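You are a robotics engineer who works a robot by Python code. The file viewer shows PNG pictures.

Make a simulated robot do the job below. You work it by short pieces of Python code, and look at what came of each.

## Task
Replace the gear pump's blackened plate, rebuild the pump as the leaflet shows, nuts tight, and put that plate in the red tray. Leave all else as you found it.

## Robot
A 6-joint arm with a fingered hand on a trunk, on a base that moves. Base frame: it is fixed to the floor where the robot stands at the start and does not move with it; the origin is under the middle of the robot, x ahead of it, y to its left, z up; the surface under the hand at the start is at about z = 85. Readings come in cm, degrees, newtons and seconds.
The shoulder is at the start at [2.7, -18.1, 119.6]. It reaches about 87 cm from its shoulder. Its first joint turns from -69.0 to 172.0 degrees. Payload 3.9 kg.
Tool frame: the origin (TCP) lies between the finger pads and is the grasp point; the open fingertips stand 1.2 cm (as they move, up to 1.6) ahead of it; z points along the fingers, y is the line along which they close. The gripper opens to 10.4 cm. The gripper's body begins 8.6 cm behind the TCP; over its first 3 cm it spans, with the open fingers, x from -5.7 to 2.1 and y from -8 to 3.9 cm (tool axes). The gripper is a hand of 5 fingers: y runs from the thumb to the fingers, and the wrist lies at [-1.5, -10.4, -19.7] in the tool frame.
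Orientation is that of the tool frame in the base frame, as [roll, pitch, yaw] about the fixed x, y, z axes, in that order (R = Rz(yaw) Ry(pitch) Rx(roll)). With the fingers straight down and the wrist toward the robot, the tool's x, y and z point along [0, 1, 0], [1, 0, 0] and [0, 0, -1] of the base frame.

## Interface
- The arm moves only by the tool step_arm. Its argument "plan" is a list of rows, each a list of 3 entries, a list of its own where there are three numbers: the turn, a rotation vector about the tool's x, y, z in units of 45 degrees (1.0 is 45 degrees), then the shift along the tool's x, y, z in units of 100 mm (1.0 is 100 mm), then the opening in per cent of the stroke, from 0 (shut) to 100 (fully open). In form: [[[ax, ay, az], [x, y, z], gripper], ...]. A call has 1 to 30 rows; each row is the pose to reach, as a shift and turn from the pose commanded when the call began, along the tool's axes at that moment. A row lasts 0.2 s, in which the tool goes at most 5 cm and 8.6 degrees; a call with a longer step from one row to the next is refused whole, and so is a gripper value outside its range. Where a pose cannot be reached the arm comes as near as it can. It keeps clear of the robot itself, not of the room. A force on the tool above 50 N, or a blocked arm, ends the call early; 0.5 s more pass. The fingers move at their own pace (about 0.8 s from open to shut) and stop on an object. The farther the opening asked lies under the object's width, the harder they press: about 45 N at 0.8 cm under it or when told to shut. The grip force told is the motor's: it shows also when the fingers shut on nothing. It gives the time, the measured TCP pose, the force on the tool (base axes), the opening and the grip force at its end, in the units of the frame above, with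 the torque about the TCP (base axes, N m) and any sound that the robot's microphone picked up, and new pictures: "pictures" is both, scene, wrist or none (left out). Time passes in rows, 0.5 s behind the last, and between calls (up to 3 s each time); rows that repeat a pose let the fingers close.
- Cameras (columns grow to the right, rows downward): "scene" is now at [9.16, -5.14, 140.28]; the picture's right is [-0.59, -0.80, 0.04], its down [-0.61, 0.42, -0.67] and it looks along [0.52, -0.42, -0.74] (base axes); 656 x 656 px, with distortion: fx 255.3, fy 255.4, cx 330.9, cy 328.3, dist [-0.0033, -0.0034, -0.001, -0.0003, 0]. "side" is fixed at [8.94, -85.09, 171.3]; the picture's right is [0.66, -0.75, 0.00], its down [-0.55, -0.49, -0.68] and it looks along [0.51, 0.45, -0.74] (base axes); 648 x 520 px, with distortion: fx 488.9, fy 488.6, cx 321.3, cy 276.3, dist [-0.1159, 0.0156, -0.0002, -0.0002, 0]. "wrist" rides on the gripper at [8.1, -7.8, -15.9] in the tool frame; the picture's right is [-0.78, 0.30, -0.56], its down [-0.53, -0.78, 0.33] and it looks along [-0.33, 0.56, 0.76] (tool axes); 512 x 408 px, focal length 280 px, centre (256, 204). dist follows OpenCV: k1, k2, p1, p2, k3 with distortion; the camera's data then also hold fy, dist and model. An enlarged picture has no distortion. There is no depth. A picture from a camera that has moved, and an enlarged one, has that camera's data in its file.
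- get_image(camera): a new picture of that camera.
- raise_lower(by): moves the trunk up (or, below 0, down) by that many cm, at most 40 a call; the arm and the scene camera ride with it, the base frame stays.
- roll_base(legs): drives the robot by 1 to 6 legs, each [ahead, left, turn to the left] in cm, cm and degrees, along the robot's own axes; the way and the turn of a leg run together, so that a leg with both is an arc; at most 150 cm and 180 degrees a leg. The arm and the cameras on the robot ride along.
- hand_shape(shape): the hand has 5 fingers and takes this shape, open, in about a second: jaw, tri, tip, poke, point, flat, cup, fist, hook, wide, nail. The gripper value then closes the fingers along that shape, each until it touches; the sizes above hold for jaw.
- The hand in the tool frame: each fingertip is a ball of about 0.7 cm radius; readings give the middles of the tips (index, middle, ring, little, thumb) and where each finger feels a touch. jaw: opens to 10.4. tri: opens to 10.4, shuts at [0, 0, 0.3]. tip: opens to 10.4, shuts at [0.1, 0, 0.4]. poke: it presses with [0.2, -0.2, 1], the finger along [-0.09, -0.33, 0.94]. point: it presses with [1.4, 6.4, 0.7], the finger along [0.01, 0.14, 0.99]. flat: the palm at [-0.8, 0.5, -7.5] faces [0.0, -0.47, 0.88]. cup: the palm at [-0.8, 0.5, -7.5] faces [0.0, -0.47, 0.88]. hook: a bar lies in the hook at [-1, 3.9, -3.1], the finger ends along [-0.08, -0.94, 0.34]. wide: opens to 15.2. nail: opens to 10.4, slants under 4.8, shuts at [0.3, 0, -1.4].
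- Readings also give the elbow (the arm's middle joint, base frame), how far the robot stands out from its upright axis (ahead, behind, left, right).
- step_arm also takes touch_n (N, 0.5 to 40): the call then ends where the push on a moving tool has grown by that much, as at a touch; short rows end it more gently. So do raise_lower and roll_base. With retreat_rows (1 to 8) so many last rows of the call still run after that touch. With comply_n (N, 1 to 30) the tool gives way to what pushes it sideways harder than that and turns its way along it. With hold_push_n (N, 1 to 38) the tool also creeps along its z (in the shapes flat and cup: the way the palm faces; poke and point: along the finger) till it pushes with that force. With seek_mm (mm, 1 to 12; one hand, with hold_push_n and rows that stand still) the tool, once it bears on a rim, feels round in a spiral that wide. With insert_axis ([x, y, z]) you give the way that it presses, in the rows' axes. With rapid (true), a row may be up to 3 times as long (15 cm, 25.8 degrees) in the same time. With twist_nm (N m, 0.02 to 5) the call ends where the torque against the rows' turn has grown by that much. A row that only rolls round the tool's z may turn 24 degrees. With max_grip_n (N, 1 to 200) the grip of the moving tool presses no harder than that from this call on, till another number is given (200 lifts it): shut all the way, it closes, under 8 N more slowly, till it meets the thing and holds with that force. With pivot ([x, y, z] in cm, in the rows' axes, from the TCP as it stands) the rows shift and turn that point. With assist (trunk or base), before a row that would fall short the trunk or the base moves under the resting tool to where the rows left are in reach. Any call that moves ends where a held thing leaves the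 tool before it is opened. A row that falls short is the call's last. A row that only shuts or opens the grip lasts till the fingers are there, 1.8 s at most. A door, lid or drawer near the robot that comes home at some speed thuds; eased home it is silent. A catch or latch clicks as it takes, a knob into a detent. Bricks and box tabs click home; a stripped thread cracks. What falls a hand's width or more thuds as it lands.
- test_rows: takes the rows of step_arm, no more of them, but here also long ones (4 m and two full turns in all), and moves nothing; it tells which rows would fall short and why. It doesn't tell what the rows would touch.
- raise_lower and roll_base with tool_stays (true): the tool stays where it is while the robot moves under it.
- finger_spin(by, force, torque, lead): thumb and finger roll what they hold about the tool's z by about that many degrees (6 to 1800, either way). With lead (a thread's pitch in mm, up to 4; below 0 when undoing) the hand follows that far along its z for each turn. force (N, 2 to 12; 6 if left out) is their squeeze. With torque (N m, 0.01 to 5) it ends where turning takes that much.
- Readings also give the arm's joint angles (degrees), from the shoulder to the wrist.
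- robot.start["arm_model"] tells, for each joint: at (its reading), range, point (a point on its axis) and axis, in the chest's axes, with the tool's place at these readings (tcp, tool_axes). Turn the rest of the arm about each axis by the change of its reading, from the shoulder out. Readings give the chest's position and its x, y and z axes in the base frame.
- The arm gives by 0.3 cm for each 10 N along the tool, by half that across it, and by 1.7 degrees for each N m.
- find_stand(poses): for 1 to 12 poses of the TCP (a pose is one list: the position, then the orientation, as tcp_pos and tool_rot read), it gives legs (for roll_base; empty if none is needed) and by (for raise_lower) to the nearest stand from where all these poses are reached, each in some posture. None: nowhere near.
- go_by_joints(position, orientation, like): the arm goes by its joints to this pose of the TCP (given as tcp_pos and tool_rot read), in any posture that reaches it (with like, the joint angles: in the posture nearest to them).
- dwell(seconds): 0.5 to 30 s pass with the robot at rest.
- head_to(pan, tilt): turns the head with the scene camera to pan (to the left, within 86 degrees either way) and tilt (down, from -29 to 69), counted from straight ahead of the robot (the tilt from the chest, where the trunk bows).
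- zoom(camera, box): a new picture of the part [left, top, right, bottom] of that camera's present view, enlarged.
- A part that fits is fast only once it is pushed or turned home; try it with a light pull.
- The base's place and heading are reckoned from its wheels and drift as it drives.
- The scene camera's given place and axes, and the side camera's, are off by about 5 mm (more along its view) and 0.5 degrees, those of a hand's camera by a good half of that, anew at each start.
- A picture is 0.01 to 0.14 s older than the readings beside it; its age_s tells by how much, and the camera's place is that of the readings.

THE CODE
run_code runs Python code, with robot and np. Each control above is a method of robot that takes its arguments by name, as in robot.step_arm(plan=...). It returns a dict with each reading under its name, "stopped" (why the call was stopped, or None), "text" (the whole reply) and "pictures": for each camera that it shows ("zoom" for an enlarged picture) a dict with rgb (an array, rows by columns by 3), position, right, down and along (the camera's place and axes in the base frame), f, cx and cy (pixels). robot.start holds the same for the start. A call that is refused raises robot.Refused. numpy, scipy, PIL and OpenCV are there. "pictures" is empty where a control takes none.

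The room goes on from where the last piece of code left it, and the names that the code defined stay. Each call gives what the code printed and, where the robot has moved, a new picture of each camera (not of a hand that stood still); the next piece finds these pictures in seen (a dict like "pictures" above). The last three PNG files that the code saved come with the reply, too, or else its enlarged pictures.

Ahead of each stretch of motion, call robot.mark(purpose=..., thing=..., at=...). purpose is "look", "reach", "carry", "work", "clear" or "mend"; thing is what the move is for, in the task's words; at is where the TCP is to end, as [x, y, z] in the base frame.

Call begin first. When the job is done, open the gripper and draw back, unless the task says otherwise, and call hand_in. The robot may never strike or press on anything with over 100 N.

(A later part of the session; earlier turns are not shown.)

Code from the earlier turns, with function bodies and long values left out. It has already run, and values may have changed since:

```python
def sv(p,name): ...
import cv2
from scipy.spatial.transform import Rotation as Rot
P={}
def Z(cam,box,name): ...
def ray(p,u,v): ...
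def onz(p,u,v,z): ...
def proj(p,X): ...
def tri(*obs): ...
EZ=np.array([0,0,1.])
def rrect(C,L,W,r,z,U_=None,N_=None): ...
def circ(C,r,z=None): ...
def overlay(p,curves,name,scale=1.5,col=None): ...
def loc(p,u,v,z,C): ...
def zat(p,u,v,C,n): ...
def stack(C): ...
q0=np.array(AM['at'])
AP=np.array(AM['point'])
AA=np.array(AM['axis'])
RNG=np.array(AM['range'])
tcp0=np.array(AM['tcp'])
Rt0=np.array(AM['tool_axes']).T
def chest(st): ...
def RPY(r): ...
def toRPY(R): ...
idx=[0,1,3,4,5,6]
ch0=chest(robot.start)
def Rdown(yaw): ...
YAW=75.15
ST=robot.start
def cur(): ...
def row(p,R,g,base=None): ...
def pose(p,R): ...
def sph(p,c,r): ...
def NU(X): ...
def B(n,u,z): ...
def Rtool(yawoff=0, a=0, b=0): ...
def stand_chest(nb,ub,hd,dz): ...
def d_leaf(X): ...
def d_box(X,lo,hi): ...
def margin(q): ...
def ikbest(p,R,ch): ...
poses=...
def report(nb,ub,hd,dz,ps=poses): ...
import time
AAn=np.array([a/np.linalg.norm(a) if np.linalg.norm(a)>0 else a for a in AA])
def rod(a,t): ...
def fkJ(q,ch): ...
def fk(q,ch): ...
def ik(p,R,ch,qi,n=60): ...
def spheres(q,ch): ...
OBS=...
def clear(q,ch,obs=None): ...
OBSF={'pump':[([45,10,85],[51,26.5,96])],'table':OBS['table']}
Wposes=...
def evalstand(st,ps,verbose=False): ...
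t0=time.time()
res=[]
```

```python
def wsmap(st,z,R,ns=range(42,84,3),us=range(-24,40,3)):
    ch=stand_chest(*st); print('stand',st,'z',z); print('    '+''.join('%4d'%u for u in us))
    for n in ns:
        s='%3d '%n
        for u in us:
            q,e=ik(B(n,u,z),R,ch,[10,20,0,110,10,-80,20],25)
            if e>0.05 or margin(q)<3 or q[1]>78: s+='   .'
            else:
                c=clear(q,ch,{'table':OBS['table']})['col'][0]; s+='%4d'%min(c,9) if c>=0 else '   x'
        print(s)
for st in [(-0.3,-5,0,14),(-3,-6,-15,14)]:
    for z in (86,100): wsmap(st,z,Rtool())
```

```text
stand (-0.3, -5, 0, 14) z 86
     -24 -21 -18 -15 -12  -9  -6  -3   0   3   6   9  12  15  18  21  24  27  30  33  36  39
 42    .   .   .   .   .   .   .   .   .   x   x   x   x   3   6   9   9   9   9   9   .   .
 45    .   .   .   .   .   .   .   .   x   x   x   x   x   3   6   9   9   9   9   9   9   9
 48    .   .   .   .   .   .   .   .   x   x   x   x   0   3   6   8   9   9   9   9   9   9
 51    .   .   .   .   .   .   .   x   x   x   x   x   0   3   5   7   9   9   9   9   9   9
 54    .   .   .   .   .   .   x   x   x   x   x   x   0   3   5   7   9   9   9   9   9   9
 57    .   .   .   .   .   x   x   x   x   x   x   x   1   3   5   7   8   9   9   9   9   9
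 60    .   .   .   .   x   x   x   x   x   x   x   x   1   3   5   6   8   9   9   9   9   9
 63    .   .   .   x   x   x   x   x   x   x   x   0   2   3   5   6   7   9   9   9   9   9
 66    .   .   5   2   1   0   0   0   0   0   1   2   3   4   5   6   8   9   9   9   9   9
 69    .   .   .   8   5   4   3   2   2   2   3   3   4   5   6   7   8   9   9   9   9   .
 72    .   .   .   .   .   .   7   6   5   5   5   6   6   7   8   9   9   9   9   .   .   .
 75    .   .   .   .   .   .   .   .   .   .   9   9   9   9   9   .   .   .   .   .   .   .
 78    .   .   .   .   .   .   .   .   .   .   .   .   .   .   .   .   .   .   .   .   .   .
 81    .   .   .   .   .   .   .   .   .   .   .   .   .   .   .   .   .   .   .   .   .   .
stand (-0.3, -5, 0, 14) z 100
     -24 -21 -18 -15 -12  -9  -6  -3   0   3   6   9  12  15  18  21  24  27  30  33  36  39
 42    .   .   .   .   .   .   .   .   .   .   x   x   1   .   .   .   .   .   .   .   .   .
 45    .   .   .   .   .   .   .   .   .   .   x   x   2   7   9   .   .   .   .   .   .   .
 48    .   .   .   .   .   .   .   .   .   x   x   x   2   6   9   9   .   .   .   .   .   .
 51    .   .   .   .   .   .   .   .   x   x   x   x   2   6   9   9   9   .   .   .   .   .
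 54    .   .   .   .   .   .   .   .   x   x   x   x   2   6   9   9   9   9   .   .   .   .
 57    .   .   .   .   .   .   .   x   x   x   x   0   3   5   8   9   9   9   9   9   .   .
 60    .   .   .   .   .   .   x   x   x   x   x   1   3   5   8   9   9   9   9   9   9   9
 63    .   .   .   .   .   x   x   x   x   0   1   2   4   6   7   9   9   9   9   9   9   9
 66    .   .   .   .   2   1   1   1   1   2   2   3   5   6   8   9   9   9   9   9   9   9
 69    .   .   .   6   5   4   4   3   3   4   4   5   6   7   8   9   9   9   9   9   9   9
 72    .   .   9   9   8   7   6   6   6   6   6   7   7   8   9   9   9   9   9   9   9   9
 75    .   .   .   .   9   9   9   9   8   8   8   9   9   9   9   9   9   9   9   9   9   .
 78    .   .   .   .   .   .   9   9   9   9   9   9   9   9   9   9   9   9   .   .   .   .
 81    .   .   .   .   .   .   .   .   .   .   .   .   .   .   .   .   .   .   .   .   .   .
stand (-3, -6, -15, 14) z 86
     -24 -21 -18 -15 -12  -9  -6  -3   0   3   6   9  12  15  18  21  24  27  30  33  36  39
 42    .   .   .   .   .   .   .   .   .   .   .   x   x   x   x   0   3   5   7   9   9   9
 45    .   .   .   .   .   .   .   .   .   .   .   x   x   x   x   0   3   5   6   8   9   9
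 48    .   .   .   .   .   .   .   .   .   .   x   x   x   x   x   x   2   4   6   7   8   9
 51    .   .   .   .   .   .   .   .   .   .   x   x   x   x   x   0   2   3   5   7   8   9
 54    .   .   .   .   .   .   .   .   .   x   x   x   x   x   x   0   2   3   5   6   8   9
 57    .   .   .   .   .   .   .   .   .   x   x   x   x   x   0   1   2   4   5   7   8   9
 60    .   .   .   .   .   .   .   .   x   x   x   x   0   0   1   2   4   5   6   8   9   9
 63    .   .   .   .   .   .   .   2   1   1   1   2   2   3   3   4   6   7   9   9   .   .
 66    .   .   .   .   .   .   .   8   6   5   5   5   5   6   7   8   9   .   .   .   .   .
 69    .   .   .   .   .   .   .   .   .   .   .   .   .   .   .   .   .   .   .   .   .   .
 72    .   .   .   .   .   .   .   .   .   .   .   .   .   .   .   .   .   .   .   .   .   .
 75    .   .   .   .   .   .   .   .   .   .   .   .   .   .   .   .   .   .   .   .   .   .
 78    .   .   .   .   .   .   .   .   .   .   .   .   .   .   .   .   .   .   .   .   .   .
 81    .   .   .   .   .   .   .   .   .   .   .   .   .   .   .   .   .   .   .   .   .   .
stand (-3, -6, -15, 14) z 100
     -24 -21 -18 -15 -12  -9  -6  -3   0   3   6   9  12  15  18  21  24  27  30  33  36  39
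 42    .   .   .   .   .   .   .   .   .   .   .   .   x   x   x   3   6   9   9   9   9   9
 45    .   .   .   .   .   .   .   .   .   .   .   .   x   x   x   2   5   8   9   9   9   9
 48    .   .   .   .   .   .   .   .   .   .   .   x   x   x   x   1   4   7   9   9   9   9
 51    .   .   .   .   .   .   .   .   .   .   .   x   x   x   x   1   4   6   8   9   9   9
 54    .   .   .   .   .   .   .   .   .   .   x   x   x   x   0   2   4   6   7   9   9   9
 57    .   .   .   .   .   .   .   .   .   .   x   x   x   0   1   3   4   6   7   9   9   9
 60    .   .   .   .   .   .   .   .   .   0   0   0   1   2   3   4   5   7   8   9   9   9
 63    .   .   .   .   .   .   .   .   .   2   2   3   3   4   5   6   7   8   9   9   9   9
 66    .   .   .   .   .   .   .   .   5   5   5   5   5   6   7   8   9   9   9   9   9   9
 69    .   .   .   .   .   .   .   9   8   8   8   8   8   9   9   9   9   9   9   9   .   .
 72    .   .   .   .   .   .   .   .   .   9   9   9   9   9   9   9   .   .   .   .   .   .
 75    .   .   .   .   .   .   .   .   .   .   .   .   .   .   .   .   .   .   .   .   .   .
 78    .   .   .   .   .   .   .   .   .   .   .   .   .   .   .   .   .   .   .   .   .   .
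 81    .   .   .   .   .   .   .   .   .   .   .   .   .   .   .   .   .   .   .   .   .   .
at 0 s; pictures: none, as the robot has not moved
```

```python
t0=time.time()
# poses as if the stand were (-0.3,-5,0,+12): shift the targets the other way
ch=stand_chest(-0.3,0.2,0,0)
for z in (86,98):
  for n in (48,57,66):
    s='z%d n%d: '%(z,n)
    for u in (-3,3,6,9,12,15):
        p=B(n,u+5,z-12); q,e=ik(p,Rtool(),ch,[10,20,0,110,10,-80,20],25)
        c=clear(q,ch,{'table':OBS['table']})['col'][0]
        tx=robot.test_rows(plan=[row(p,Rtool(),100)])['text'].split('\n')[0]
        ok='ok' if ('every row' in tx or 'another posture' in tx) else 'NO'
        s+=' u%d %s(%.0f,e%.0f)'%(u,ok,c,e)
    print(s)
print(time.time()-t0)
```

```text
z86 n48:  u-3 NO(-6,e0) u3 NO(-6,e0) u6 NO(-6,e0) u9 ok(-4,e0) u12 ok(0,e0) u15 ok(4,e0)
z86 n57:  u-3 NO(-6,e0) u3 ok(-6,e0) u6 ok(-4,e0) u9 ok(-2,e0) u12 ok(1,e0) u15 ok(4,e0)
z86 n66:  u-3 ok(0,e0) u3 ok(0,e0) u6 ok(1,e0) u9 ok(2,e0) u12 ok(3,e0) u15 ok(4,e0)
z98 n48:  u-3 NO(-6,e5) u3 NO(-6,e0) u6 NO(-6,e0) u9 ok(-4,e0) u12 ok(2,e0) u15 ok(7,e0)
z98 n57:  u-3 NO(-5,e0) u3 ok(-4,e0) u6 ok(-2,e0) u9 ok(0,e0) u12 ok(3,e0) u15 ok(6,e0)
z98 n66:  u-3 ok(2,e0) u3 ok(2,e0) u6 ok(3,e0) u9 ok(4,e0) u12 ok(5,e0) u15 ok(6,e0)
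9.137762784957886
at 0 s; pictures: scene, wrist, side
```

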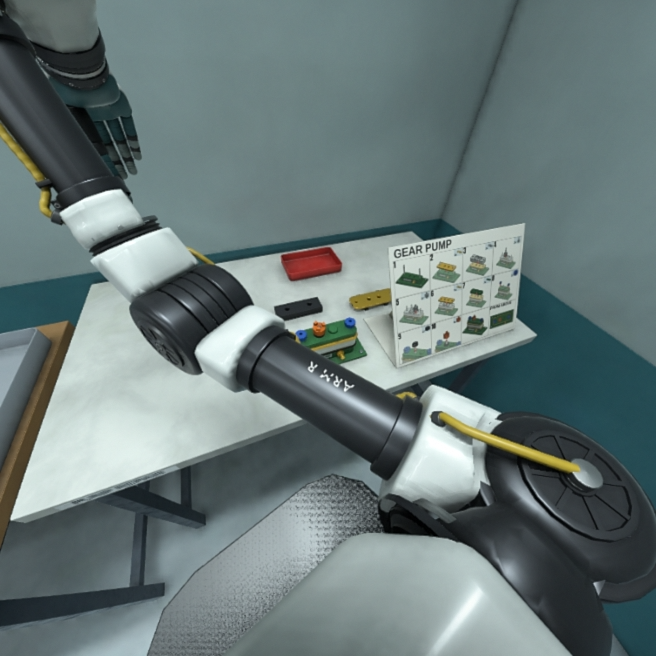

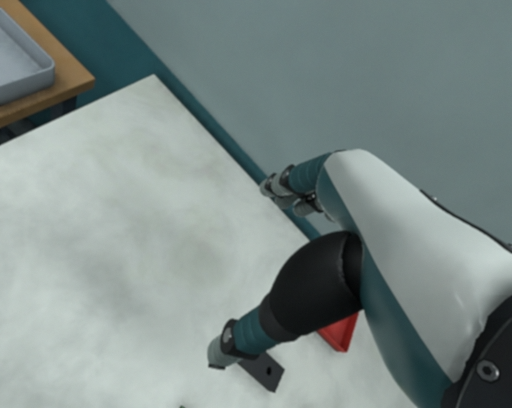

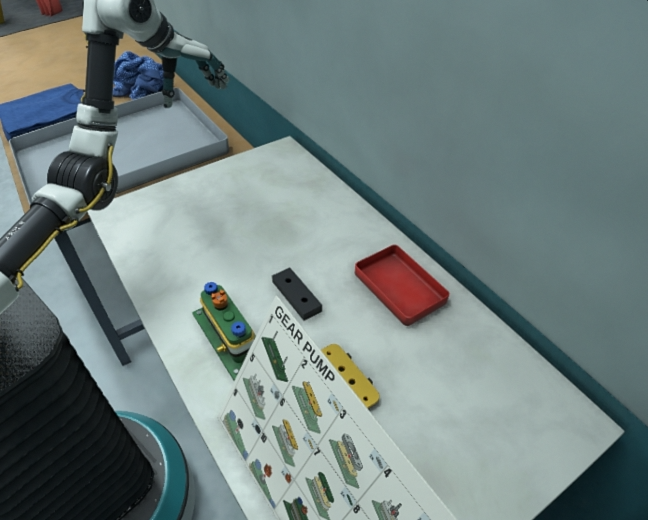

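```python
Wposes={'pumpLo':(B(48.07,18.2,89.5),Rtool(),OBS),'pumpHi':(B(48.07,16.4,102),Rtool(),OBSF),'nutL':(B(48.07,12,98),Rtool(15),OBSF),'nutR':(B(48.07,24.5,98),Rtool(-15),OBSF),
 'hold':(B(65.9,19.7,91),Rtool(),OBSF),'holdL':(B(65.9,12.8,94),Rtool(),OBSF),
 'A':(B(65,-8,86),Rtool(40),OBSF),'B':(B(58.5,-1,86),Rtool(40),OBSF),'C':(B(71.5,-15,86),Rtool(40),OBSF),
 'A0':(B(65,-1,86),Rtool(0),OBSF),'B0':(B(73.5,-1,86),Rtool(0),OBSF),'far':(B(73.8,17,87),Rtool(0),OBSF),'farR':(B(73.8,22,86),Rtool(0),OBSF),'s1':(B(57,5,86),Rtool(20),OBSF),'s2':(B(57,0,86),Rtool(20),OBSF)}
for st in [(-0.3,0.2,0,10),(0.5,-5,0,10),(1,-8,0,12)]:
    print(st); evalstand(st,Wposes,True)
```

```text
(-0.3, 0.2, 0, 10)
   pumpLo [ -2.  13. 122.   1. -81.  21.] 0.0 {'leaf': (11.2, 'hand'), 'stud': (6.0, 'hand'), 'gear': (19.5, 'hand'), 'table': (12.5, 'fore'), 'col': (2.9, 'upper')}
   pumpHi [  14.   11.  134.    1. -108.   17.] 0.0 {'leaf': (15.4, 'hand'), 'pump': (15.6, 'fore'), 'table': (14.5, 'elbow'), 'col': (1.9, 'upper')}
   nutL [  11.    4.  130.    4. -100.    3.] 0.0 {'leaf': (17.0, 'hand'), 'pump': (11.5, 'hand'), 'table': (15.9, 'fore'), 'col': (-2.0, 'elbow')}
   nutR [ -0.  34. 132.  10. -96.  46.] 0.0 {'leaf': (9.0, 'hand'), 'pump': (11.6, 'hand'), 'table': (18.5, 'fore'), 'col': (9.7, 'upper')}
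   hold [ 29.  16.  84.   7. -74.  13.] 0.0 {'leaf': (8.7, 'wrist'), 'pump': (4.1, 'fore'), 'table': (12.7, 'elbow'), 'col': (5.3, 'upper')}
   holdL [ 34.   6.  86.  -3. -79.  13.] 0.0 {'leaf': (15.6, 'wrist'), 'pump': (6.1, 'fore'), 'table': (12.6, 'elbow'), 'col': (2.9, 'upper')}
   A [ 41. -11.  60.   5. -63. -22.] 0.0 {'leaf': (28.4, 'elbow'), 'pump': (9.9, 'fore'), 'table': (10.2, 'hand'), 'col': (2.1, 'upper')}
   B [ 26.  -7.  87.   9. -75. -24.] 0.0 {'leaf': (22.7, 'wrist'), 'pump': (4.2, 'wrist'), 'table': (10.2, 'hand'), 'col': (-3.2, 'elbow')}
   C [ 72. -12.   2.   6. -34. -17.] 3.2 {}
   A0 [ 35. -12.  66. -23. -63.  22.] 0.0 {'leaf': (29.0, 'elbow'), 'pump': (9.0, 'wrist'), 'table': (9.1, 'fore'), 'col': (-0.8, 'upper')}
   B0 [ 56.  -7.  27. -22. -46.  29.] 0.0 {'leaf': (26.7, 'elbow'), 'pump': (9.5, 'fore'), 'table': (8.9, 'fore'), 'col': (8.5, 'upper')}
   far [ 47.  10.  49.   2. -56.  10.] 0.0 {'leaf': (15.1, 'wrist'), 'pump': (3.5, 'fore'), 'table': (10.8, 'fore'), 'col': (8.0, 'upper')}
   farR [ 46.  15.  47.   8. -53.   6.] 0.0 {'leaf': (11.4, 'fore'), 'pump': (3.2, 'fore'), 'table': (10.2, 'hand'), 'col': (9.3, 'upper')}
   s1 [ 18.  -4.  96.  -1. -73.  -5.] 0.0 {'leaf': (19.5, 'wrist'), 'pump': (0.1, 'hand'), 'table': (10.2, 'hand'), 'col': (-5.1, 'elbow')}
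   s2 [ 21. -12.  91.  -8. -71.  -5.] 0.0 {'leaf': (24.5, 'wrist'), 'pump': (3.9, 'hand'), 'table': (10.2, 'hand'), 'col': (-6.0, 'elbow')}
(0.5, -5, 0, 10)
   pumpLo [-10.  31. 124.  12. -74.  32.] 0.0 {'leaf': (11.2, 'hand'), 'stud': (6.0, 'hand'), 'gear': (19.5, 'hand'), 'table': (12.7, 'fore'), 'col': (9.0, 'upper')}
   pumpHi [  1.  42. 138.  24. -95.  42.] 0.0 {'leaf': (15.4, 'hand'), 'pump': (15.6, 'hand'), 'table': (20.5, 'elbow'), 'col': (12.3, 'upper')}
   nutL [  3.  26. 134.  21. -93.  18.] 0.0 {'leaf': (17.0, 'hand'), 'pump': (11.5, 'hand'), 'table': (17.6, 'fore'), 'col': (7.4, 'upper')}
   nutR [-31.  89. 134.  28. -61.  92.] 4.0 {}
   hold [ 26.  24.  86.  15. -73.  13.] 0.0 {'leaf': (8.7, 'wrist'), 'pump': (4.3, 'fore'), 'table': (13.3, 'elbow'), 'col': (7.8, 'upper')}
   holdL [ 30.  14.  90.   5. -80.  13.] 0.0 {'leaf': (15.6, 'wrist'), 'pump': (6.0, 'fore'), 'table': (12.3, 'elbow'), 'col': (4.8, 'upper')}
   A [ 37.  -6.  69.  10. -68. -24.] 0.0 {'leaf': (29.6, 'elbow'), 'pump': (10.0, 'fore'), 'table': (10.2, 'hand'), 'col': (1.3, 'upper')}
   B [ 22.   1.  93.  16. -77. -24.] 0.0 {'leaf': (22.7, 'wrist'), 'pump': (4.2, 'wrist'), 'table': (10.2, 'hand'), 'col': (-1.6, 'elbow')}
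   C [ 64.  -9.  19.  10. -44. -24.] 0.0 {'leaf': (32.6, 'elbow'), 'pump': (16.9, 'fore'), 'table': (10.2, 'hand'), 'col': (11.1, 'upper')}
   A0 [ 30.  -6.  74. -17. -66.  18.] 0.0 {'leaf': (29.3, 'wrist'), 'pump': (9.0, 'wrist'), 'table': (9.3, 'fore'), 'col': (-1.0, 'elbow')}
   B0 [ 49.  -3.  43. -15. -53.  21.] 0.0 {'leaf': (28.2, 'elbow'), 'pump': (9.1, 'fore'), 'table': (9.1, 'fore'), 'col': (6.1, 'upper')}
   far [ 44.  16.  53.   8. -57.   6.] 0.0 {'leaf': (15.1, 'wrist'), 'pump': (3.6, 'fore'), 'table': (11.1, 'fore'), 'col': (8.7, 'upper')}
   farR [ 45.  21.  48.  15. -54.   1.] 0.0 {'leaf': (11.8, 'wrist'), 'pump': (3.6, 'fore'), 'table': (10.2, 'hand'), 'col': (10.1, 'upper')}
   s1 [ 15.   4. 100.   7. -74.  -4.] 0.0 {'leaf': (19.5, 'wrist'), 'pump': (0.1, 'hand'), 'table': (10.0, 'fore'), 'col': (-1.5, 'elbow')}
   s2 [ 17.  -4.  97.  -1. -74.  -6.] 0.0 {'leaf': (24.5, 'wrist'), 'pump': (3.9, 'hand'), 'table': (10.2, 'hand'), 'col': (-5.6, 'elbow')}
(1, -8, 0, 12)
   pumpLo [-16.  40. 121.  15. -65.  38.] 0.0 {'leaf': (11.2, 'hand'), 'stud': (6.0, 'hand'), 'gear': (19.5, 'hand'), 'table': (12.8, 'fore'), 'col': (11.7, 'upper')}
   pumpHi [-19.  73. 138.  31. -69.  66.] 2.0 {}
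   nutL [ -7.  41. 134.  27. -79.  27.] 0.0 {'leaf': (17.0, 'hand'), 'pump': (11.5, 'hand'), 'table': (21.6, 'fore'), 'col': (12.0, 'upper')}
   nutR [-38.  92. 132.  30. -52.  92.] 9.0 {}
   hold [ 23.  28.  84.  19. -68.  13.] 0.0 {'leaf': (8.7, 'wrist'), 'pump': (4.6, 'fore'), 'table': (15.2, 'hand'), 'col': (8.6, 'upper')}
   holdL [ 27.  18.  89.   9. -76.  14.] 0.0 {'leaf': (15.6, 'wrist'), 'pump': (6.7, 'fore'), 'table': (14.1, 'elbow'), 'col': (5.9, 'upper')}
   A [ 34.  -2.  71.  14. -67. -26.] 0.0 {'leaf': (30.5, 'wrist'), 'pump': (10.6, 'fore'), 'table': (10.2, 'hand'), 'col': (0.9, 'upper')}
   B [ 19.   6.  93.  21. -74. -25.] 0.0 {'leaf': (22.7, 'wrist'), 'pump': (4.2, 'wrist'), 'table': (10.2, 'hand'), 'col': (-0.1, 'elbow')}
   C [ 57.  -6.  29.  12. -48. -26.] 0.0 {'leaf': (33.7, 'elbow'), 'pump': (17.0, 'fore'), 'table': (10.2, 'hand'), 'col': (8.8, 'upper')}
   A0 [ 28.  -3.  75. -13. -64.  17.] 0.0 {'leaf': (29.3, 'wrist'), 'pump': (9.0, 'wrist'), 'table': (9.3, 'fore'), 'col': (-1.1, 'upper')}
   B0 [ 46.   0.  44. -11. -51.  19.] 0.0 {'leaf': (29.5, 'elbow'), 'pump': (9.9, 'fore'), 'table': (9.3, 'fore'), 'col': (5.6, 'upper')}
   far [ 43.  19.  50.  12. -53.   4.] 0.0 {'leaf': (15.1, 'wrist'), 'pump': (4.3, 'fore'), 'table': (11.2, 'hand'), 'col': (9.2, 'upper')}
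   farR [ 45.  23.  42.  19. -49.  -3.] 0.0 {'leaf': (11.8, 'wrist'), 'pump': (4.6, 'fore'), 'table': (10.2, 'hand'), 'col': (10.7, 'upper')}
   s1 [ 11.  10. 100.  12. -70.  -3.] 0.0 {'leaf': (19.5, 'wrist'), 'pump': (0.1, 'hand'), 'table': (10.2, 'hand'), 'col': (1.1, 'elbow')}
   s2 [ 14.   1.  98.   4. -71.  -5.] 0.0 {'leaf': (24.5, 'wrist'), 'pump': (3.9, 'hand'), 'table': (10.2, 'hand'), 'col': (-3.7, 'elbow')}
at 0 s; pictures: none, as the robot has not moved
```

```python
t0=time.time(); res=[]
OB2=dict(OBS)
for nb in (5,7,9):
  for ub in (-12,-8,-4,0,4):
    for hd in (0,10,20,30):
      for dz in (5,10,15):
        ch=stand_chest(nb,ub,hd,dz)
        qt,et=ik(B(85.7,27.2,86.3),Rtool(),ch,[40,30,0,40,10,-50,10],30)
        for a in (0,-8,-15):
          for qi in ([50,30,0,30,0,-100,150],[50,30,0,30,0,-100,-150],[50,30,0,30,150,100,0],[50,30,0,30,-150,100,0]):
            q,e=ik(B(62.7,40.4,86.7),Rtool(180,a),ch,qi,25)
            if e<0.05:
                c=clear(q,ch); res.append((round(min(min(v[0] for v in c.values()),margin(q)),1),a,(nb,ub,hd,dz),np.round(q[idx]),c,'tray',round(et,1),round(qt[3])))
print(time.time()-t0,len(res))
res.sort(key=lambda r:-r[0])
for r in res[:12]: print(r)
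print()
for r in [r for r in res if r[6]<0.1][:12]: print(r)
```

```text
41.90314841270447 136
(5.9, -15, (7, 4, 30, 5), array([-59.,  99.,  50., -54.,  86.,   2.]), {'leaf': (5.9, 'fore'), 'stud': (18.0, 'hand'), 'gear': (11.7, 'hand'), 'table': (10.1, 'hand'), 'col': (22.7, 'upper')}, 'tray', 0.0, 70)
(5.5, -8, (9, -12, 30, 5), array([  -0.,   72.,   28.,   68., -106.,  166.]), {'leaf': (5.5, 'fore'), 'stud': (12.7, 'fore'), 'gear': (13.3, 'hand'), 'table': (10.6, 'hand'), 'col': (19.0, 'upper')}, 'tray', 0.0, 54)
(5.2, -8, (7, 4, 30, 5), array([-56.,  96.,  48., -53.,  88.,  -5.]), {'leaf': (5.2, 'fore'), 'stud': (18.9, 'hand'), 'gear': (13.3, 'hand'), 'table': (10.6, 'hand'), 'col': (22.5, 'upper')}, 'tray', 0.0, 70)
(4.8, -8, (7, -4, 20, 10), array([  43.,   50.,   17.,   22., -108.,  167.]), {'leaf': (5.4, 'fore'), 'stud': (11.9, 'fore'), 'gear': (9.8, 'fore'), 'table': (10.6, 'hand'), 'col': (16.4, 'upper')}, 'tray', 0.0, 39)
(4.4, -15, (7, 0, 30, 5), array([ -42.,   94.,   68.,  112.,  -89., -159.]), {'leaf': (4.4, 'fore'), 'stud': (18.0, 'hand'), 'gear': (11.7, 'hand'), 'table': (10.0, 'hand'), 'col': (22.6, 'upper')}, 'tray', 0.0, 67)
(4.2, -8, (9, -4, 0, 5), array([  66.,   30.,   11.,   -3., -111.,  166.]), {'leaf': (5.6, 'fore'), 'stud': (10.8, 'fore'), 'gear': (7.6, 'fore'), 'table': (9.6, 'fore'), 'col': (16.3, 'upper')}, 'tray', 0.0, 30)
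(4.2, 0, (9, 4, 30, 10), array([ -30.,   82.,   68.,  108.,  -91., -165.]), {'leaf': (4.2, 'fore'), 'stud': (19.9, 'hand'), 'gear': (15.0, 'hand'), 'table': (10.9, 'hand'), 'col': (21.0, 'upper')}, 'tray', 0.0, 69)
(3.9, -15, (7, 4, 30, 5), array([ -37.,   92.,   74.,  109.,  -91., -151.]), {'leaf': (3.9, 'fore'), 'stud': (18.0, 'hand'), 'gear': (11.7, 'hand'), 'table': (10.1, 'hand'), 'col': (22.6, 'upper')}, 'tray', 0.0, 70)
(3.4, -8, (9, -4, 30, 5), array([-49.,  87.,  37., -64.,  93., -15.]), {'leaf': (3.4, 'fore'), 'stud': (18.9, 'hand'), 'gear': (13.3, 'hand'), 'table': (10.5, 'hand'), 'col': (21.8, 'upper')}, 'tray', 1.2, 70)
(3.1, -8, (9, 4, 30, 10), array([ -28.,   80.,   72.,   99.,  -94., -156.]), {'leaf': (3.1, 'fore'), 'stud': (18.9, 'hand'), 'gear': (13.3, 'hand'), 'table': (10.6, 'hand'), 'col': (20.6, 'upper')}, 'tray', 0.0, 69)
(2.7, -8, (9, -4, 10, 10), array([  47.,   41.,   24.,   14., -112.,  169.]), {'leaf': (4.6, 'fore'), 'stud': (10.6, 'fore'), 'gear': (9.1, 'fore'), 'table': (10.3, 'fore'), 'col': (15.0, 'upper')}, 'tray', 0.0, 38)
(2.6, -8, (9, 0, 30, 10), array([ -28.,   79.,   65.,   98.,  -95., -163.]), {'leaf': (2.6, 'fore'), 'stud': (18.9, 'hand'), 'gear': (13.3, 'hand'), 'table': (10.6, 'hand'), 'col': (20.4, 'upper')}, 'tray', 0.0, 66)

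(5.9, -15, (7, 4, 30, 5), array([-59.,  99.,  50., -54.,  86.,   2.]), {'leaf': (5.9, 'fore'), 'stud': (18.0, 'hand'), 'gear': (11.7, 'hand'), 'table': (10.1, 'hand'), 'col': (22.7, 'upper')}, 'tray', 0.0, 70)
(5.5, -8, (9, -12, 30, 5), array([  -0.,   72.,   28.,   68., -106.,  166.]), {'leaf': (5.5, 'fore'), 'stud': (12.7, 'fore'), 'gear': (13.3, 'hand'), 'table': (10.6, 'hand'), 'col': (19.0, 'upper')}, 'tray', 0.0, 54)
(5.2, -8, (7, 4, 30, 5), array([-56.,  96.,  48., -53.,  88.,  -5.]), {'leaf': (5.2, 'fore'), 'stud': (18.9, 'hand'), 'gear': (13.3, 'hand'), 'table': (10.6, 'hand'), 'col': (22.5, 'upper')}, 'tray', 0.0, 70)
(4.8, -8, (7, -4, 20, 10), array([  43.,   50.,   17.,   22., -108.,  167.]), {'leaf': (5.4, 'fore'), 'stud': (11.9, 'fore'), 'gear': (9.8, 'fore'), 'table': (10.6, 'hand'), 'col': (16.4, 'upper')}, 'tray', 0.0, 39)
(4.4, -15, (7, 0, 30, 5), array([ -42.,   94.,   68.,  112.,  -89., -159.]), {'leaf': (4.4, 'fore'), 'stud': (18.0, 'hand'), 'gear': (11.7, 'hand'), 'table': (10.0, 'hand'), 'col': (22.6, 'upper')}, 'tray', 0.0, 67)
(4.2, -8, (9, -4, 0, 5), array([  66.,   30.,   11.,   -3., -111.,  166.]), {'leaf': (5.6, 'fore'), 'stud': (10.8, 'fore'), 'gear': (7.6, 'fore'), 'table': (9.6, 'fore'), 'col': (16.3, 'upper')}, 'tray', 0.0, 30)
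(4.2, 0, (9, 4, 30, 10), array([ -30.,   82.,   68.,  108.,  -91., -165.]), {'leaf': (4.2, 'fore'), 'stud': (19.9, 'hand'), 'gear': (15.0, 'hand'), 'table': (10.9, 'hand'), 'col': (21.0, 'upper')}, 'tray', 0.0, 69)
(3.9, -15, (7, 4, 30, 5), array([ -37.,   92.,   74.,  109.,  -91., -151.]), {'leaf': (3.9, 'fore'), 'stud': (18.0, 'hand'), 'gear': (11.7, 'hand'), 'table': (10.1, 'hand'), 'col': (22.6, 'upper')}, 'tray', 0.0, 70)
(3.1, -8, (9, 4, 30, 10), array([ -28.,   80.,   72.,   99.,  -94., -156.]), {'leaf': (3.1, 'fore'), 'stud': (18.9, 'hand'), 'gear': (13.3, 'hand'), 'table': (10.6, 'hand'), 'col': (20.6, 'upper')}, 'tray', 0.0, 69)
(2.7, -8, (9, -4, 10, 10), array([  47.,   41.,   24.,   14., -112.,  169.]), {'leaf': (4.6, 'fore'), 'stud': (10.6, 'fore'), 'gear': (9.1, 'fore'), 'table': (10.3, 'fore'), 'col': (15.0, 'upper')}, 'tray', 0.0, 38)
(2.6, -8, (9, 0, 30, 10), array([ -28.,   79.,   65.,   98.,  -95., -163.]), {'leaf': (2.6, 'fore'), 'stud': (18.9, 'hand'), 'gear': (13.3, 'hand'), 'table': (10.6, 'hand'), 'col': (20.4, 'upper')}, 'tray', 0.0, 66)
(2.5, -15, (9, -12, 20, 5), array([  28.,   59.,   31.,   31., -112.,  169.]), {'leaf': (7.3, 'fore'), 'stud': (8.8, 'fore'), 'gear': (8.5, 'fore'), 'table': (10.1, 'hand'), 'col': (17.2, 'upper')}, 'tray', 0.0, 47)
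at 0 s; pictures: none, as the robot has not moved
```

```python
LOG=[]
def upd(r,show=True):
    global ST
    ST=r; LOG.append({k:v for k,v in r.items() if k!='pictures'})
    if show: state()
    return r
def angles(R=None):
    # yaw offset, a, b as in Rtool
    R=cur()[1] if R is None else R
    e=Rot.from_matrix(Rdown(YAW).T@R).as_euler('ZYX',degrees=True); return np.array([-e[0],-e[1],-e[2]])
def state():
    r=ST; print('t',r['t'],'stop',r['stopped'],'NUz',NU(r['tcp_pos']),'ang',angles(),'F(NUz)',NU(r['ft_force']),'T',NU(r['torque']),'w',r['grip_width'],'gf',r['grip_force'],'q',r['joint angles'])
def extra():
    keep=[l for l in ST['text'].split('\n') if not l.startswith(('t:','tcp_pos','tool_rot','ft_force','torque:','grip_width','grip_force','joint angles','elbow','trunk travel','stands out','chest','head pan','robot x'))]
    print(' | '.join(keep))
robot.mark(purpose='reach',thing='orange coupling',at=list(map(float,B(48.06,16.42,102))))
upd(robot.hand_shape(shape='tip')); extra()
upd(robot.raise_lower(by=10)); print(ST['text'])
ch=chest(ST); q,e=ik(B(48.06,16.42,102),Rtool(),ch,[10,20,0,110,10,-80,20]); print(q,e,clear(q,ch,OBSF))
```

```text
t 0.9 stop None NUz [ 60.09 -11.54 125.65] ang [14.75 -0.1  -0.1 ] F(NUz) [ 0.43 -0.32  0.1 ] T [ 0.    0.01 -0.01] w 10.31 gf 0.1 q [88.6, -23.0, 0.0, 66.3, -16.9, -115.5, 10.0]
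shape: tip | fingertips: [[0.04, 5.85, 0.29], [-0.88, -0.39, -4.18], [-2.49, -0.81, -4.96], [-3.59, -0.97, -5.51], [0.01, -5.86, 0.22]]
t 2.8 stop None NUz [ 60.12 -11.64 135.5 ] ang [14.75 -0.1  -0.2 ] F(NUz) [ 0.05  0.19 -0.3 ] T [-0.02  0.01  0.02] w 10.41 gf 0.2 q [86.5, -22.0, 0.0, 62.1, -15.4, -112.4, 11.0]
t: 2.8
tcp_pos: [61.09, -4.16, 135.5]
tool_rot: [-179.8, -0.1, 89.9]
ft_force: [0.0, -0.2, -0.3]
torque: [-0.02, -0.01, 0.02]
grip_width: 10.41
grip_force: 0.2
shape: tip
fingertips: [[0.02, 5.8, 0.21], [-0.86, -0.32, -4.66], [-2.54, -0.72, -5.49], [-3.62, -0.75, -6.21], [0.01, -5.95, 0.2]]
joint angles: [86.5, -22.0, 0.0, 62.1, -15.4, -112.4, 11.0]
elbow: [32.33, -5.52, 130.6]
trunk travel left (down, up): [-40.2, 5.5]
robot x, y, heading: [-0.37, -0.15, -0.2]
stands out: [67.8, 28.4, 28.4, 28.4]
chest position: [-2.54, -0.26, 129.77]
chest axes: [[0.9999, 0.0, -0.0118], [0.0, 1.0, 0.001], [0.0118, -0.001, 0.9999]]
head pan, tilt: [-36.5, 44.5]
[  13.19    9.42    0.    130.14   -0.23 -106.99   15.61] 2.610383581591573e-06 {'leaf': (15.4, 'hand'), 'pump': (15.6, 'hand'), 'table': (15.2, 'elbow'), 'col': (1.4, 'upper')}
at 3 s; pictures: scene, wrist, side
```

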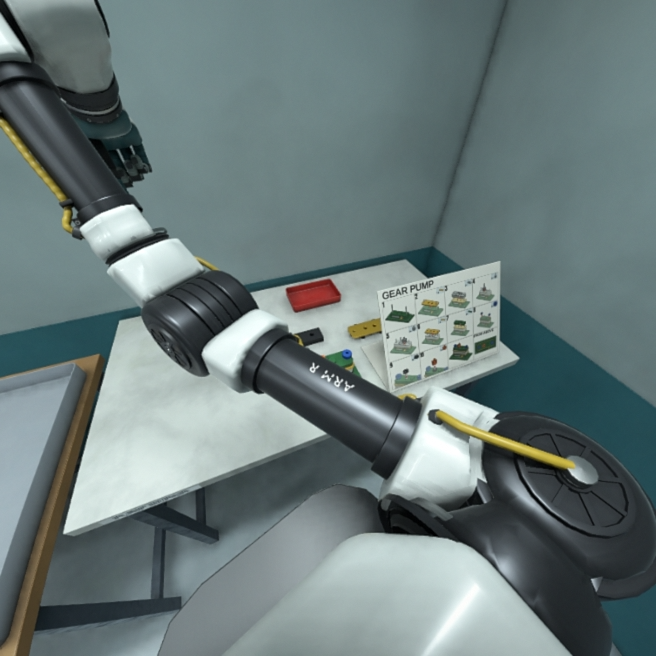

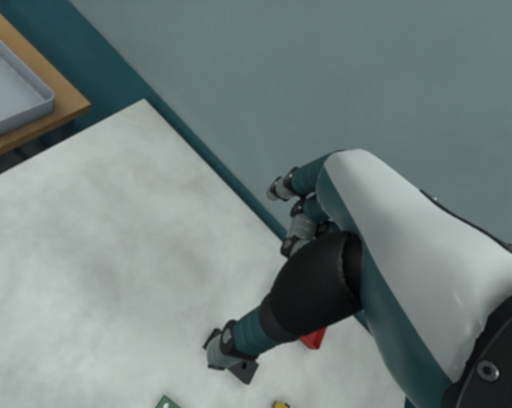

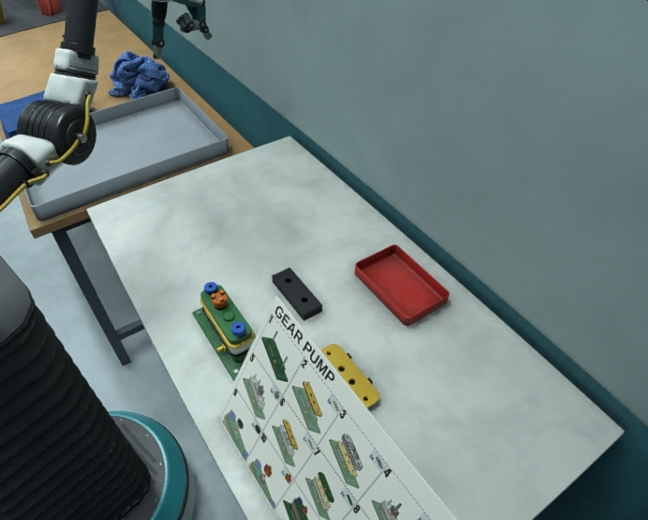

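```python
from scipy.spatial.transform import Slerp
from scipy.interpolate import PchipInterpolator
G=100.
def pct(w): return float(np.clip(w/10.4*100,0,100))
def ease(n):
    t=np.arange(1,n+1)/n; return 0.5*(t*t*(3-2*t))+0.5*(t**3*(10-15*t+6*t*t))*0+0.5*t if n<4 else t*t*(3-2*t)
def dense(wps,blend=2.0):
    # wps: list of (p,R); polyline with rounded corners, densely sampled
    Ps=np.array([w[0] for w in wps],float); Rs=Rot.from_matrix([w[1] for w in wps])
    L=np.array([max(np.linalg.norm(Ps[i+1]-Ps[i]),np.degrees((Rs[i].inv()*Rs[i+1]).magnitude())*0.5,1e-4) for i in range(len(Ps)-1)])
    s=np.r_[0,np.cumsum(L)]; ss=np.linspace(0,s[-1],400)
    X=np.stack([np.interp(ss,s,Ps[:,k]) for k in range(3)],1)
    for i in range(1,len(Ps)-1):
        b=min(blend,0.45*L[i-1],0.45*L[i]); m=(ss>s[i]-b)&(ss<s[i]+b); t=((ss[m]-s[i]+b)/(2*b))[:,None]
        A=np.array([np.interp(s[i]-b,s,Ps[:,k]) for k in range(3)]); Cc=np.array([np.interp(s[i]+b,s,Ps[:,k]) for k in range(3)])
        X[m]=(1-t)**2*A+2*t*(1-t)*Ps[i]+t*t*Cc
    return ss,X,Slerp(s,Rs)(np.clip(ss,0,s[-1])).as_matrix()
def mkpath(wps,step=2.5,blend=3.0,n=None):
    ss,X,Rm=dense([cur()]+list(wps),blend)
    n=n or int(np.clip(np.ceil(ss[-1]/step*1.5),2,30))
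    out=[]
    for t in ease(n):
        i=t*399; i0=int(min(np.floor(i),398)); f=i-i0
        out.append((X[i0]*(1-f)+X[i0+1]*f,Rm[int(round(i))]))
    return out
def mkrows(ps,g=None,gfrac=(0,1)):
    n=len(ps); g=G if g is None else g
    gs=[G+(g-G)*np.clip(((i+1)/n-gfrac[0])/(gfrac[1]-gfrac[0]),0,1) for i in range(n)]
    return [row(p,R,gg) for (p,R),gg in zip(ps,gs)]
def check(ps,obs=None):
    ch=chest(ST); q=np.array(ST['joint angles']); w={}; mm=99; dq=0
    for p,R in ps:
        qn,e=ik(p,R,ch,q); dq=max(dq,np.abs(qn-q).max()); q=qn; mm=min(mm,margin(q))
        if e>0.1: w['ik']=(e,'')
        for k,v in clear(q,ch,obs or OBSF).items():
            if v[0]<w.get(k,(99,))[0]: w[k]=v
    print('check: margin',round(mm,1),'max dq',round(dq,1),w,'q end',np.round(q))
def run(rows,test=True,show=True,**kw):
    global G
    if test:
        tx=robot.test_rows(plan=rows)['text'].split('\n')[0]
        if 'every row' not in tx: raise RuntimeError(tx)
    r=robot.step_arm(plan=rows,**kw); G=rows[-1][2]; return upd(r,show)
def go(wps,g=None,step=2.5,blend=3.0,gfrac=(0,1),n=None,obs=None,dry=False,**kw):
    ps=mkpath(wps,step,blend,n); check(ps,obs)
    if dry: print(robot.test_rows(plan=mkrows(ps,g,gfrac))['text'].split('\n')[0]); return ps
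    return run(mkrows(ps,g,gfrac),**kw)
def mark(purpose,thing,at): robot.mark(purpose=purpose,thing=thing,at=[round(float(a),1) for a in at])
tgt=B(48.06,16.42,102.5)
for via in (B(59,3,121),B(58,6,118)):
    ps=go([(via,Rtool(6)),(tgt,Rtool())],g=pct(5.4),step=3.5,blend=12,dry=True); print(len(ps))
```

```text
check: margin -0.5 max dq 5.3 {'leaf': (15.5, 'hand'), 'pump': (14.6, 'elbow'), 'table': (13.4, 'elbow'), 'col': (0.4, 'upper'), 'ik': (0.17328429239726423, '')} q end [  14.    9.    0.  130.   -0. -108.   16.]
would fall short: row 6, 7, 8, 9, 10, 11, 12, 13, 14, 15, 16 (row 6: joint 5 at its end (1 is at the shoulder); short by 2.8 cm and 1.0 degrees; another posture of the arm reaches the last pose; with assist the robot looks for a place from which the rows are in reach)
20
check: margin -0.5 max dq 5.2 {'leaf': (15.5, 'hand'), 'pump': (14.2, 'elbow'), 'table': (13.4, 'elbow'), 'col': (0.7, 'upper'), 'ik': (0.13922564389057734, '')} q end [  14.    9.    0.  130.   -0. -108.   16.]
would fall short: row 5, 6, 7, 8, 9, 10, 11, 12, 13, 14, 15, 16 (row 5: joint 5 at its end (1 is at the shoulder); short by 1.3 cm and 0.0 degrees; another posture of the arm reaches the last pose; with assist the robot looks for a place from which the rows are in reach)
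20
at 3 s; pictures: scene, wrist, side
```

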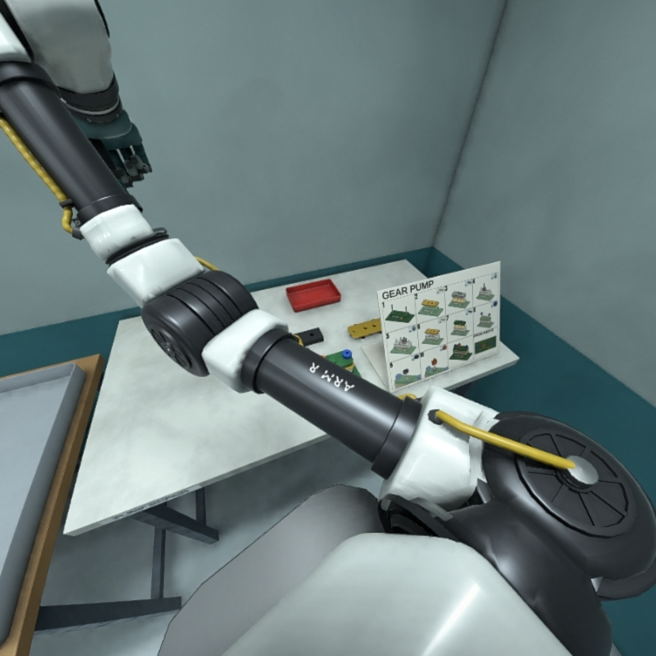

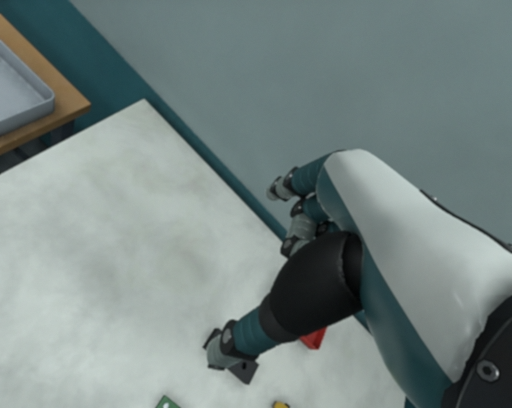

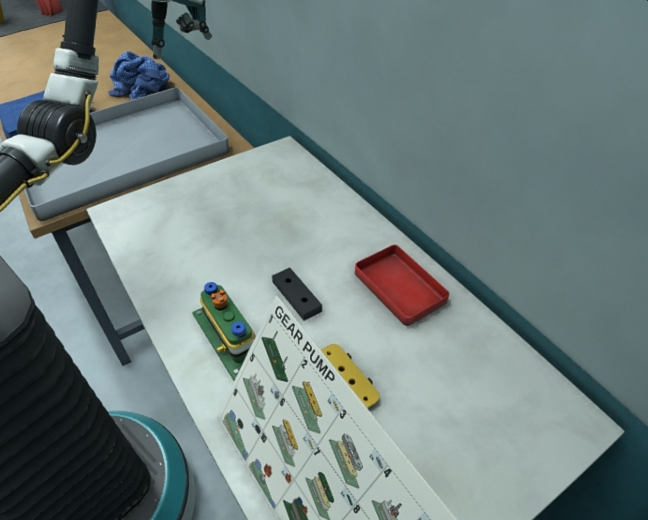

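```python
def jpath(p,R,n,qi=None):
    ch=chest(ST); qa=np.array(ST['joint angles']); qb,e=ik(p,R,ch,qa if qi is None else qi,200); assert e<0.05,e
    pa,Ra=cur(); fa,Fa,_=fk(qa,ch); dp=pa-fa; dR=Rot.from_matrix(Ra@Fa.T).as_rotvec()
    out=[]
    for t in ease(n):
        x,Rx,_=fk(qa+(qb-qa)*t,ch); out.append((x+dp*(1-t),Rot.from_rotvec(dR*(1-t)).as_matrix()@Rx))
    return out
ps=jpath(tgt,Rtool(),20,[10,20,0,110,10,-80,20]); check(ps)
print(np.array([NU(p) for p,R in ps])[::3])
mark('reach','orange coupling',tgt)
run(mkrows(ps,pct(5.4))); extra()
```

```text
check: margin 1.4 max dq 5.4 {'leaf': (15.5, 'hand'), 'pump': (13.7, 'elbow'), 'table': (13.3, 'elbow'), 'col': (1.1, 'upper')} q end [  14.    9.    0.  130.   -0. -108.   16.]
[[ 60.25 -11.45 135.19]
 [ 61.68  -8.78 130.93]
 [ 62.67  -3.41 123.11]
 [ 60.98   3.52 114.38]
 [ 56.54  10.   107.6 ]
 [ 51.45  14.38 103.89]
 [ 48.3   16.29 102.58]]
t 8.0 stop None NUz [ 48.03  16.35 102.83] ang [ 0.15 -0.1   0.1 ] F(NUz) [1.17 0.1  0.2 ] T [-0.01  0.01  0.  ] w 5.36 gf 0.0 q [14.6, 9.3, 0.0, 131.0, -0.1, -109.0, 15.2]
shape: tip | fingertips: [[0.07, 3.44, 0.39], [-0.86, -0.32, -4.66], [-2.54, -0.72, -5.49], [-3.62, -0.75, -6.21], [0.04, -3.54, 0.3]] | joints allow a turn about the tool's z of: [60.0, -100.0]
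at 8 s; pictures: scene, wrist, side
```

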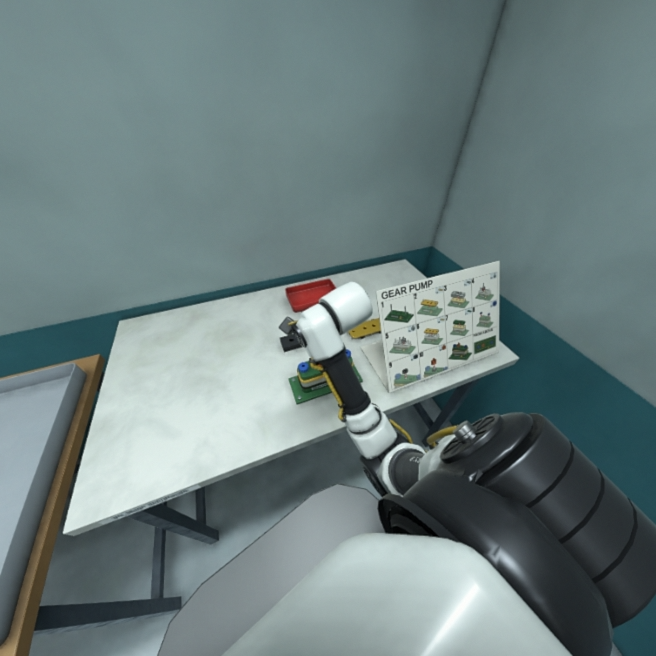

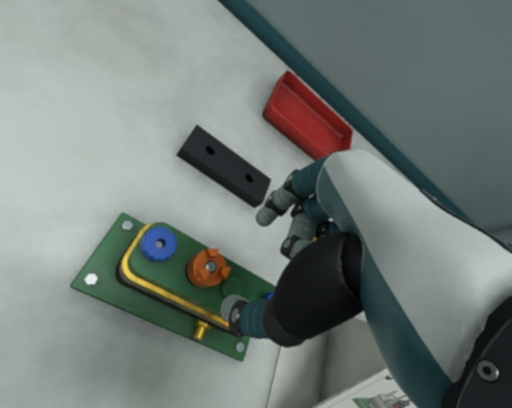

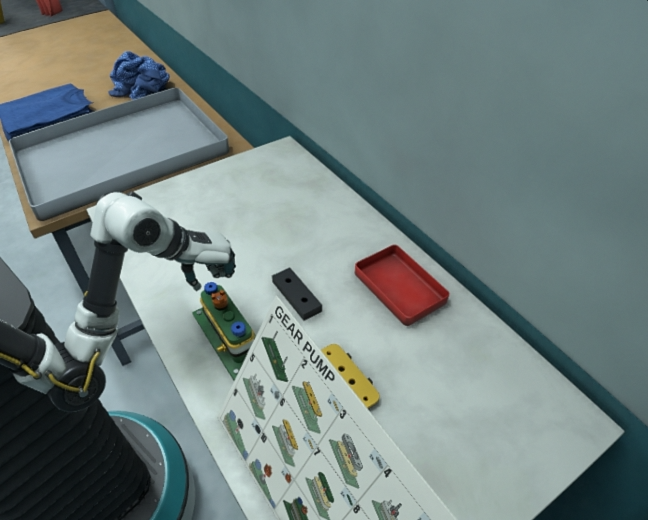

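```python
r=robot.get_image(camera='wrist'); print(r.keys(), r['text'])
pw=r['pictures']['wrist']; print({k:v for k,v in pw.items() if k!='rgb'})
pt,Rt=cur(); print('cam in tool',Rt.T@(pw['position']-pt),Rt.T@pw['right'],Rt.T@pw['down'],Rt.T@pw['along'])
Z('wrist',[125,205,275,325],'w1'); Z('wrist',[60,190,290,374],'w2'); Z('wrist',[170,110,320,230],'w3')
```

```text
dict_keys(['stopped', 'text', 'taken', 'pictures']) taken
{'position': array([ 36.61, -18.44, 118.9 ]), 'right': array([ 0.09, -0.83,  0.56]), 'down': array([-0.89, -0.32, -0.34]), 'along': array([ 0.46, -0.46, -0.76]), 'f': 279.5, 'cx': 256.0, 'cy': 204.0, 'age_s': 0.04}
cam in tool [  7.95  -7.87 -16.07] [-0.78  0.3  -0.56] [-0.54 -0.78  0.33] [-0.33  0.56  0.76]
at 8 s; pictures: w1.png, w2.png, w3.png
```

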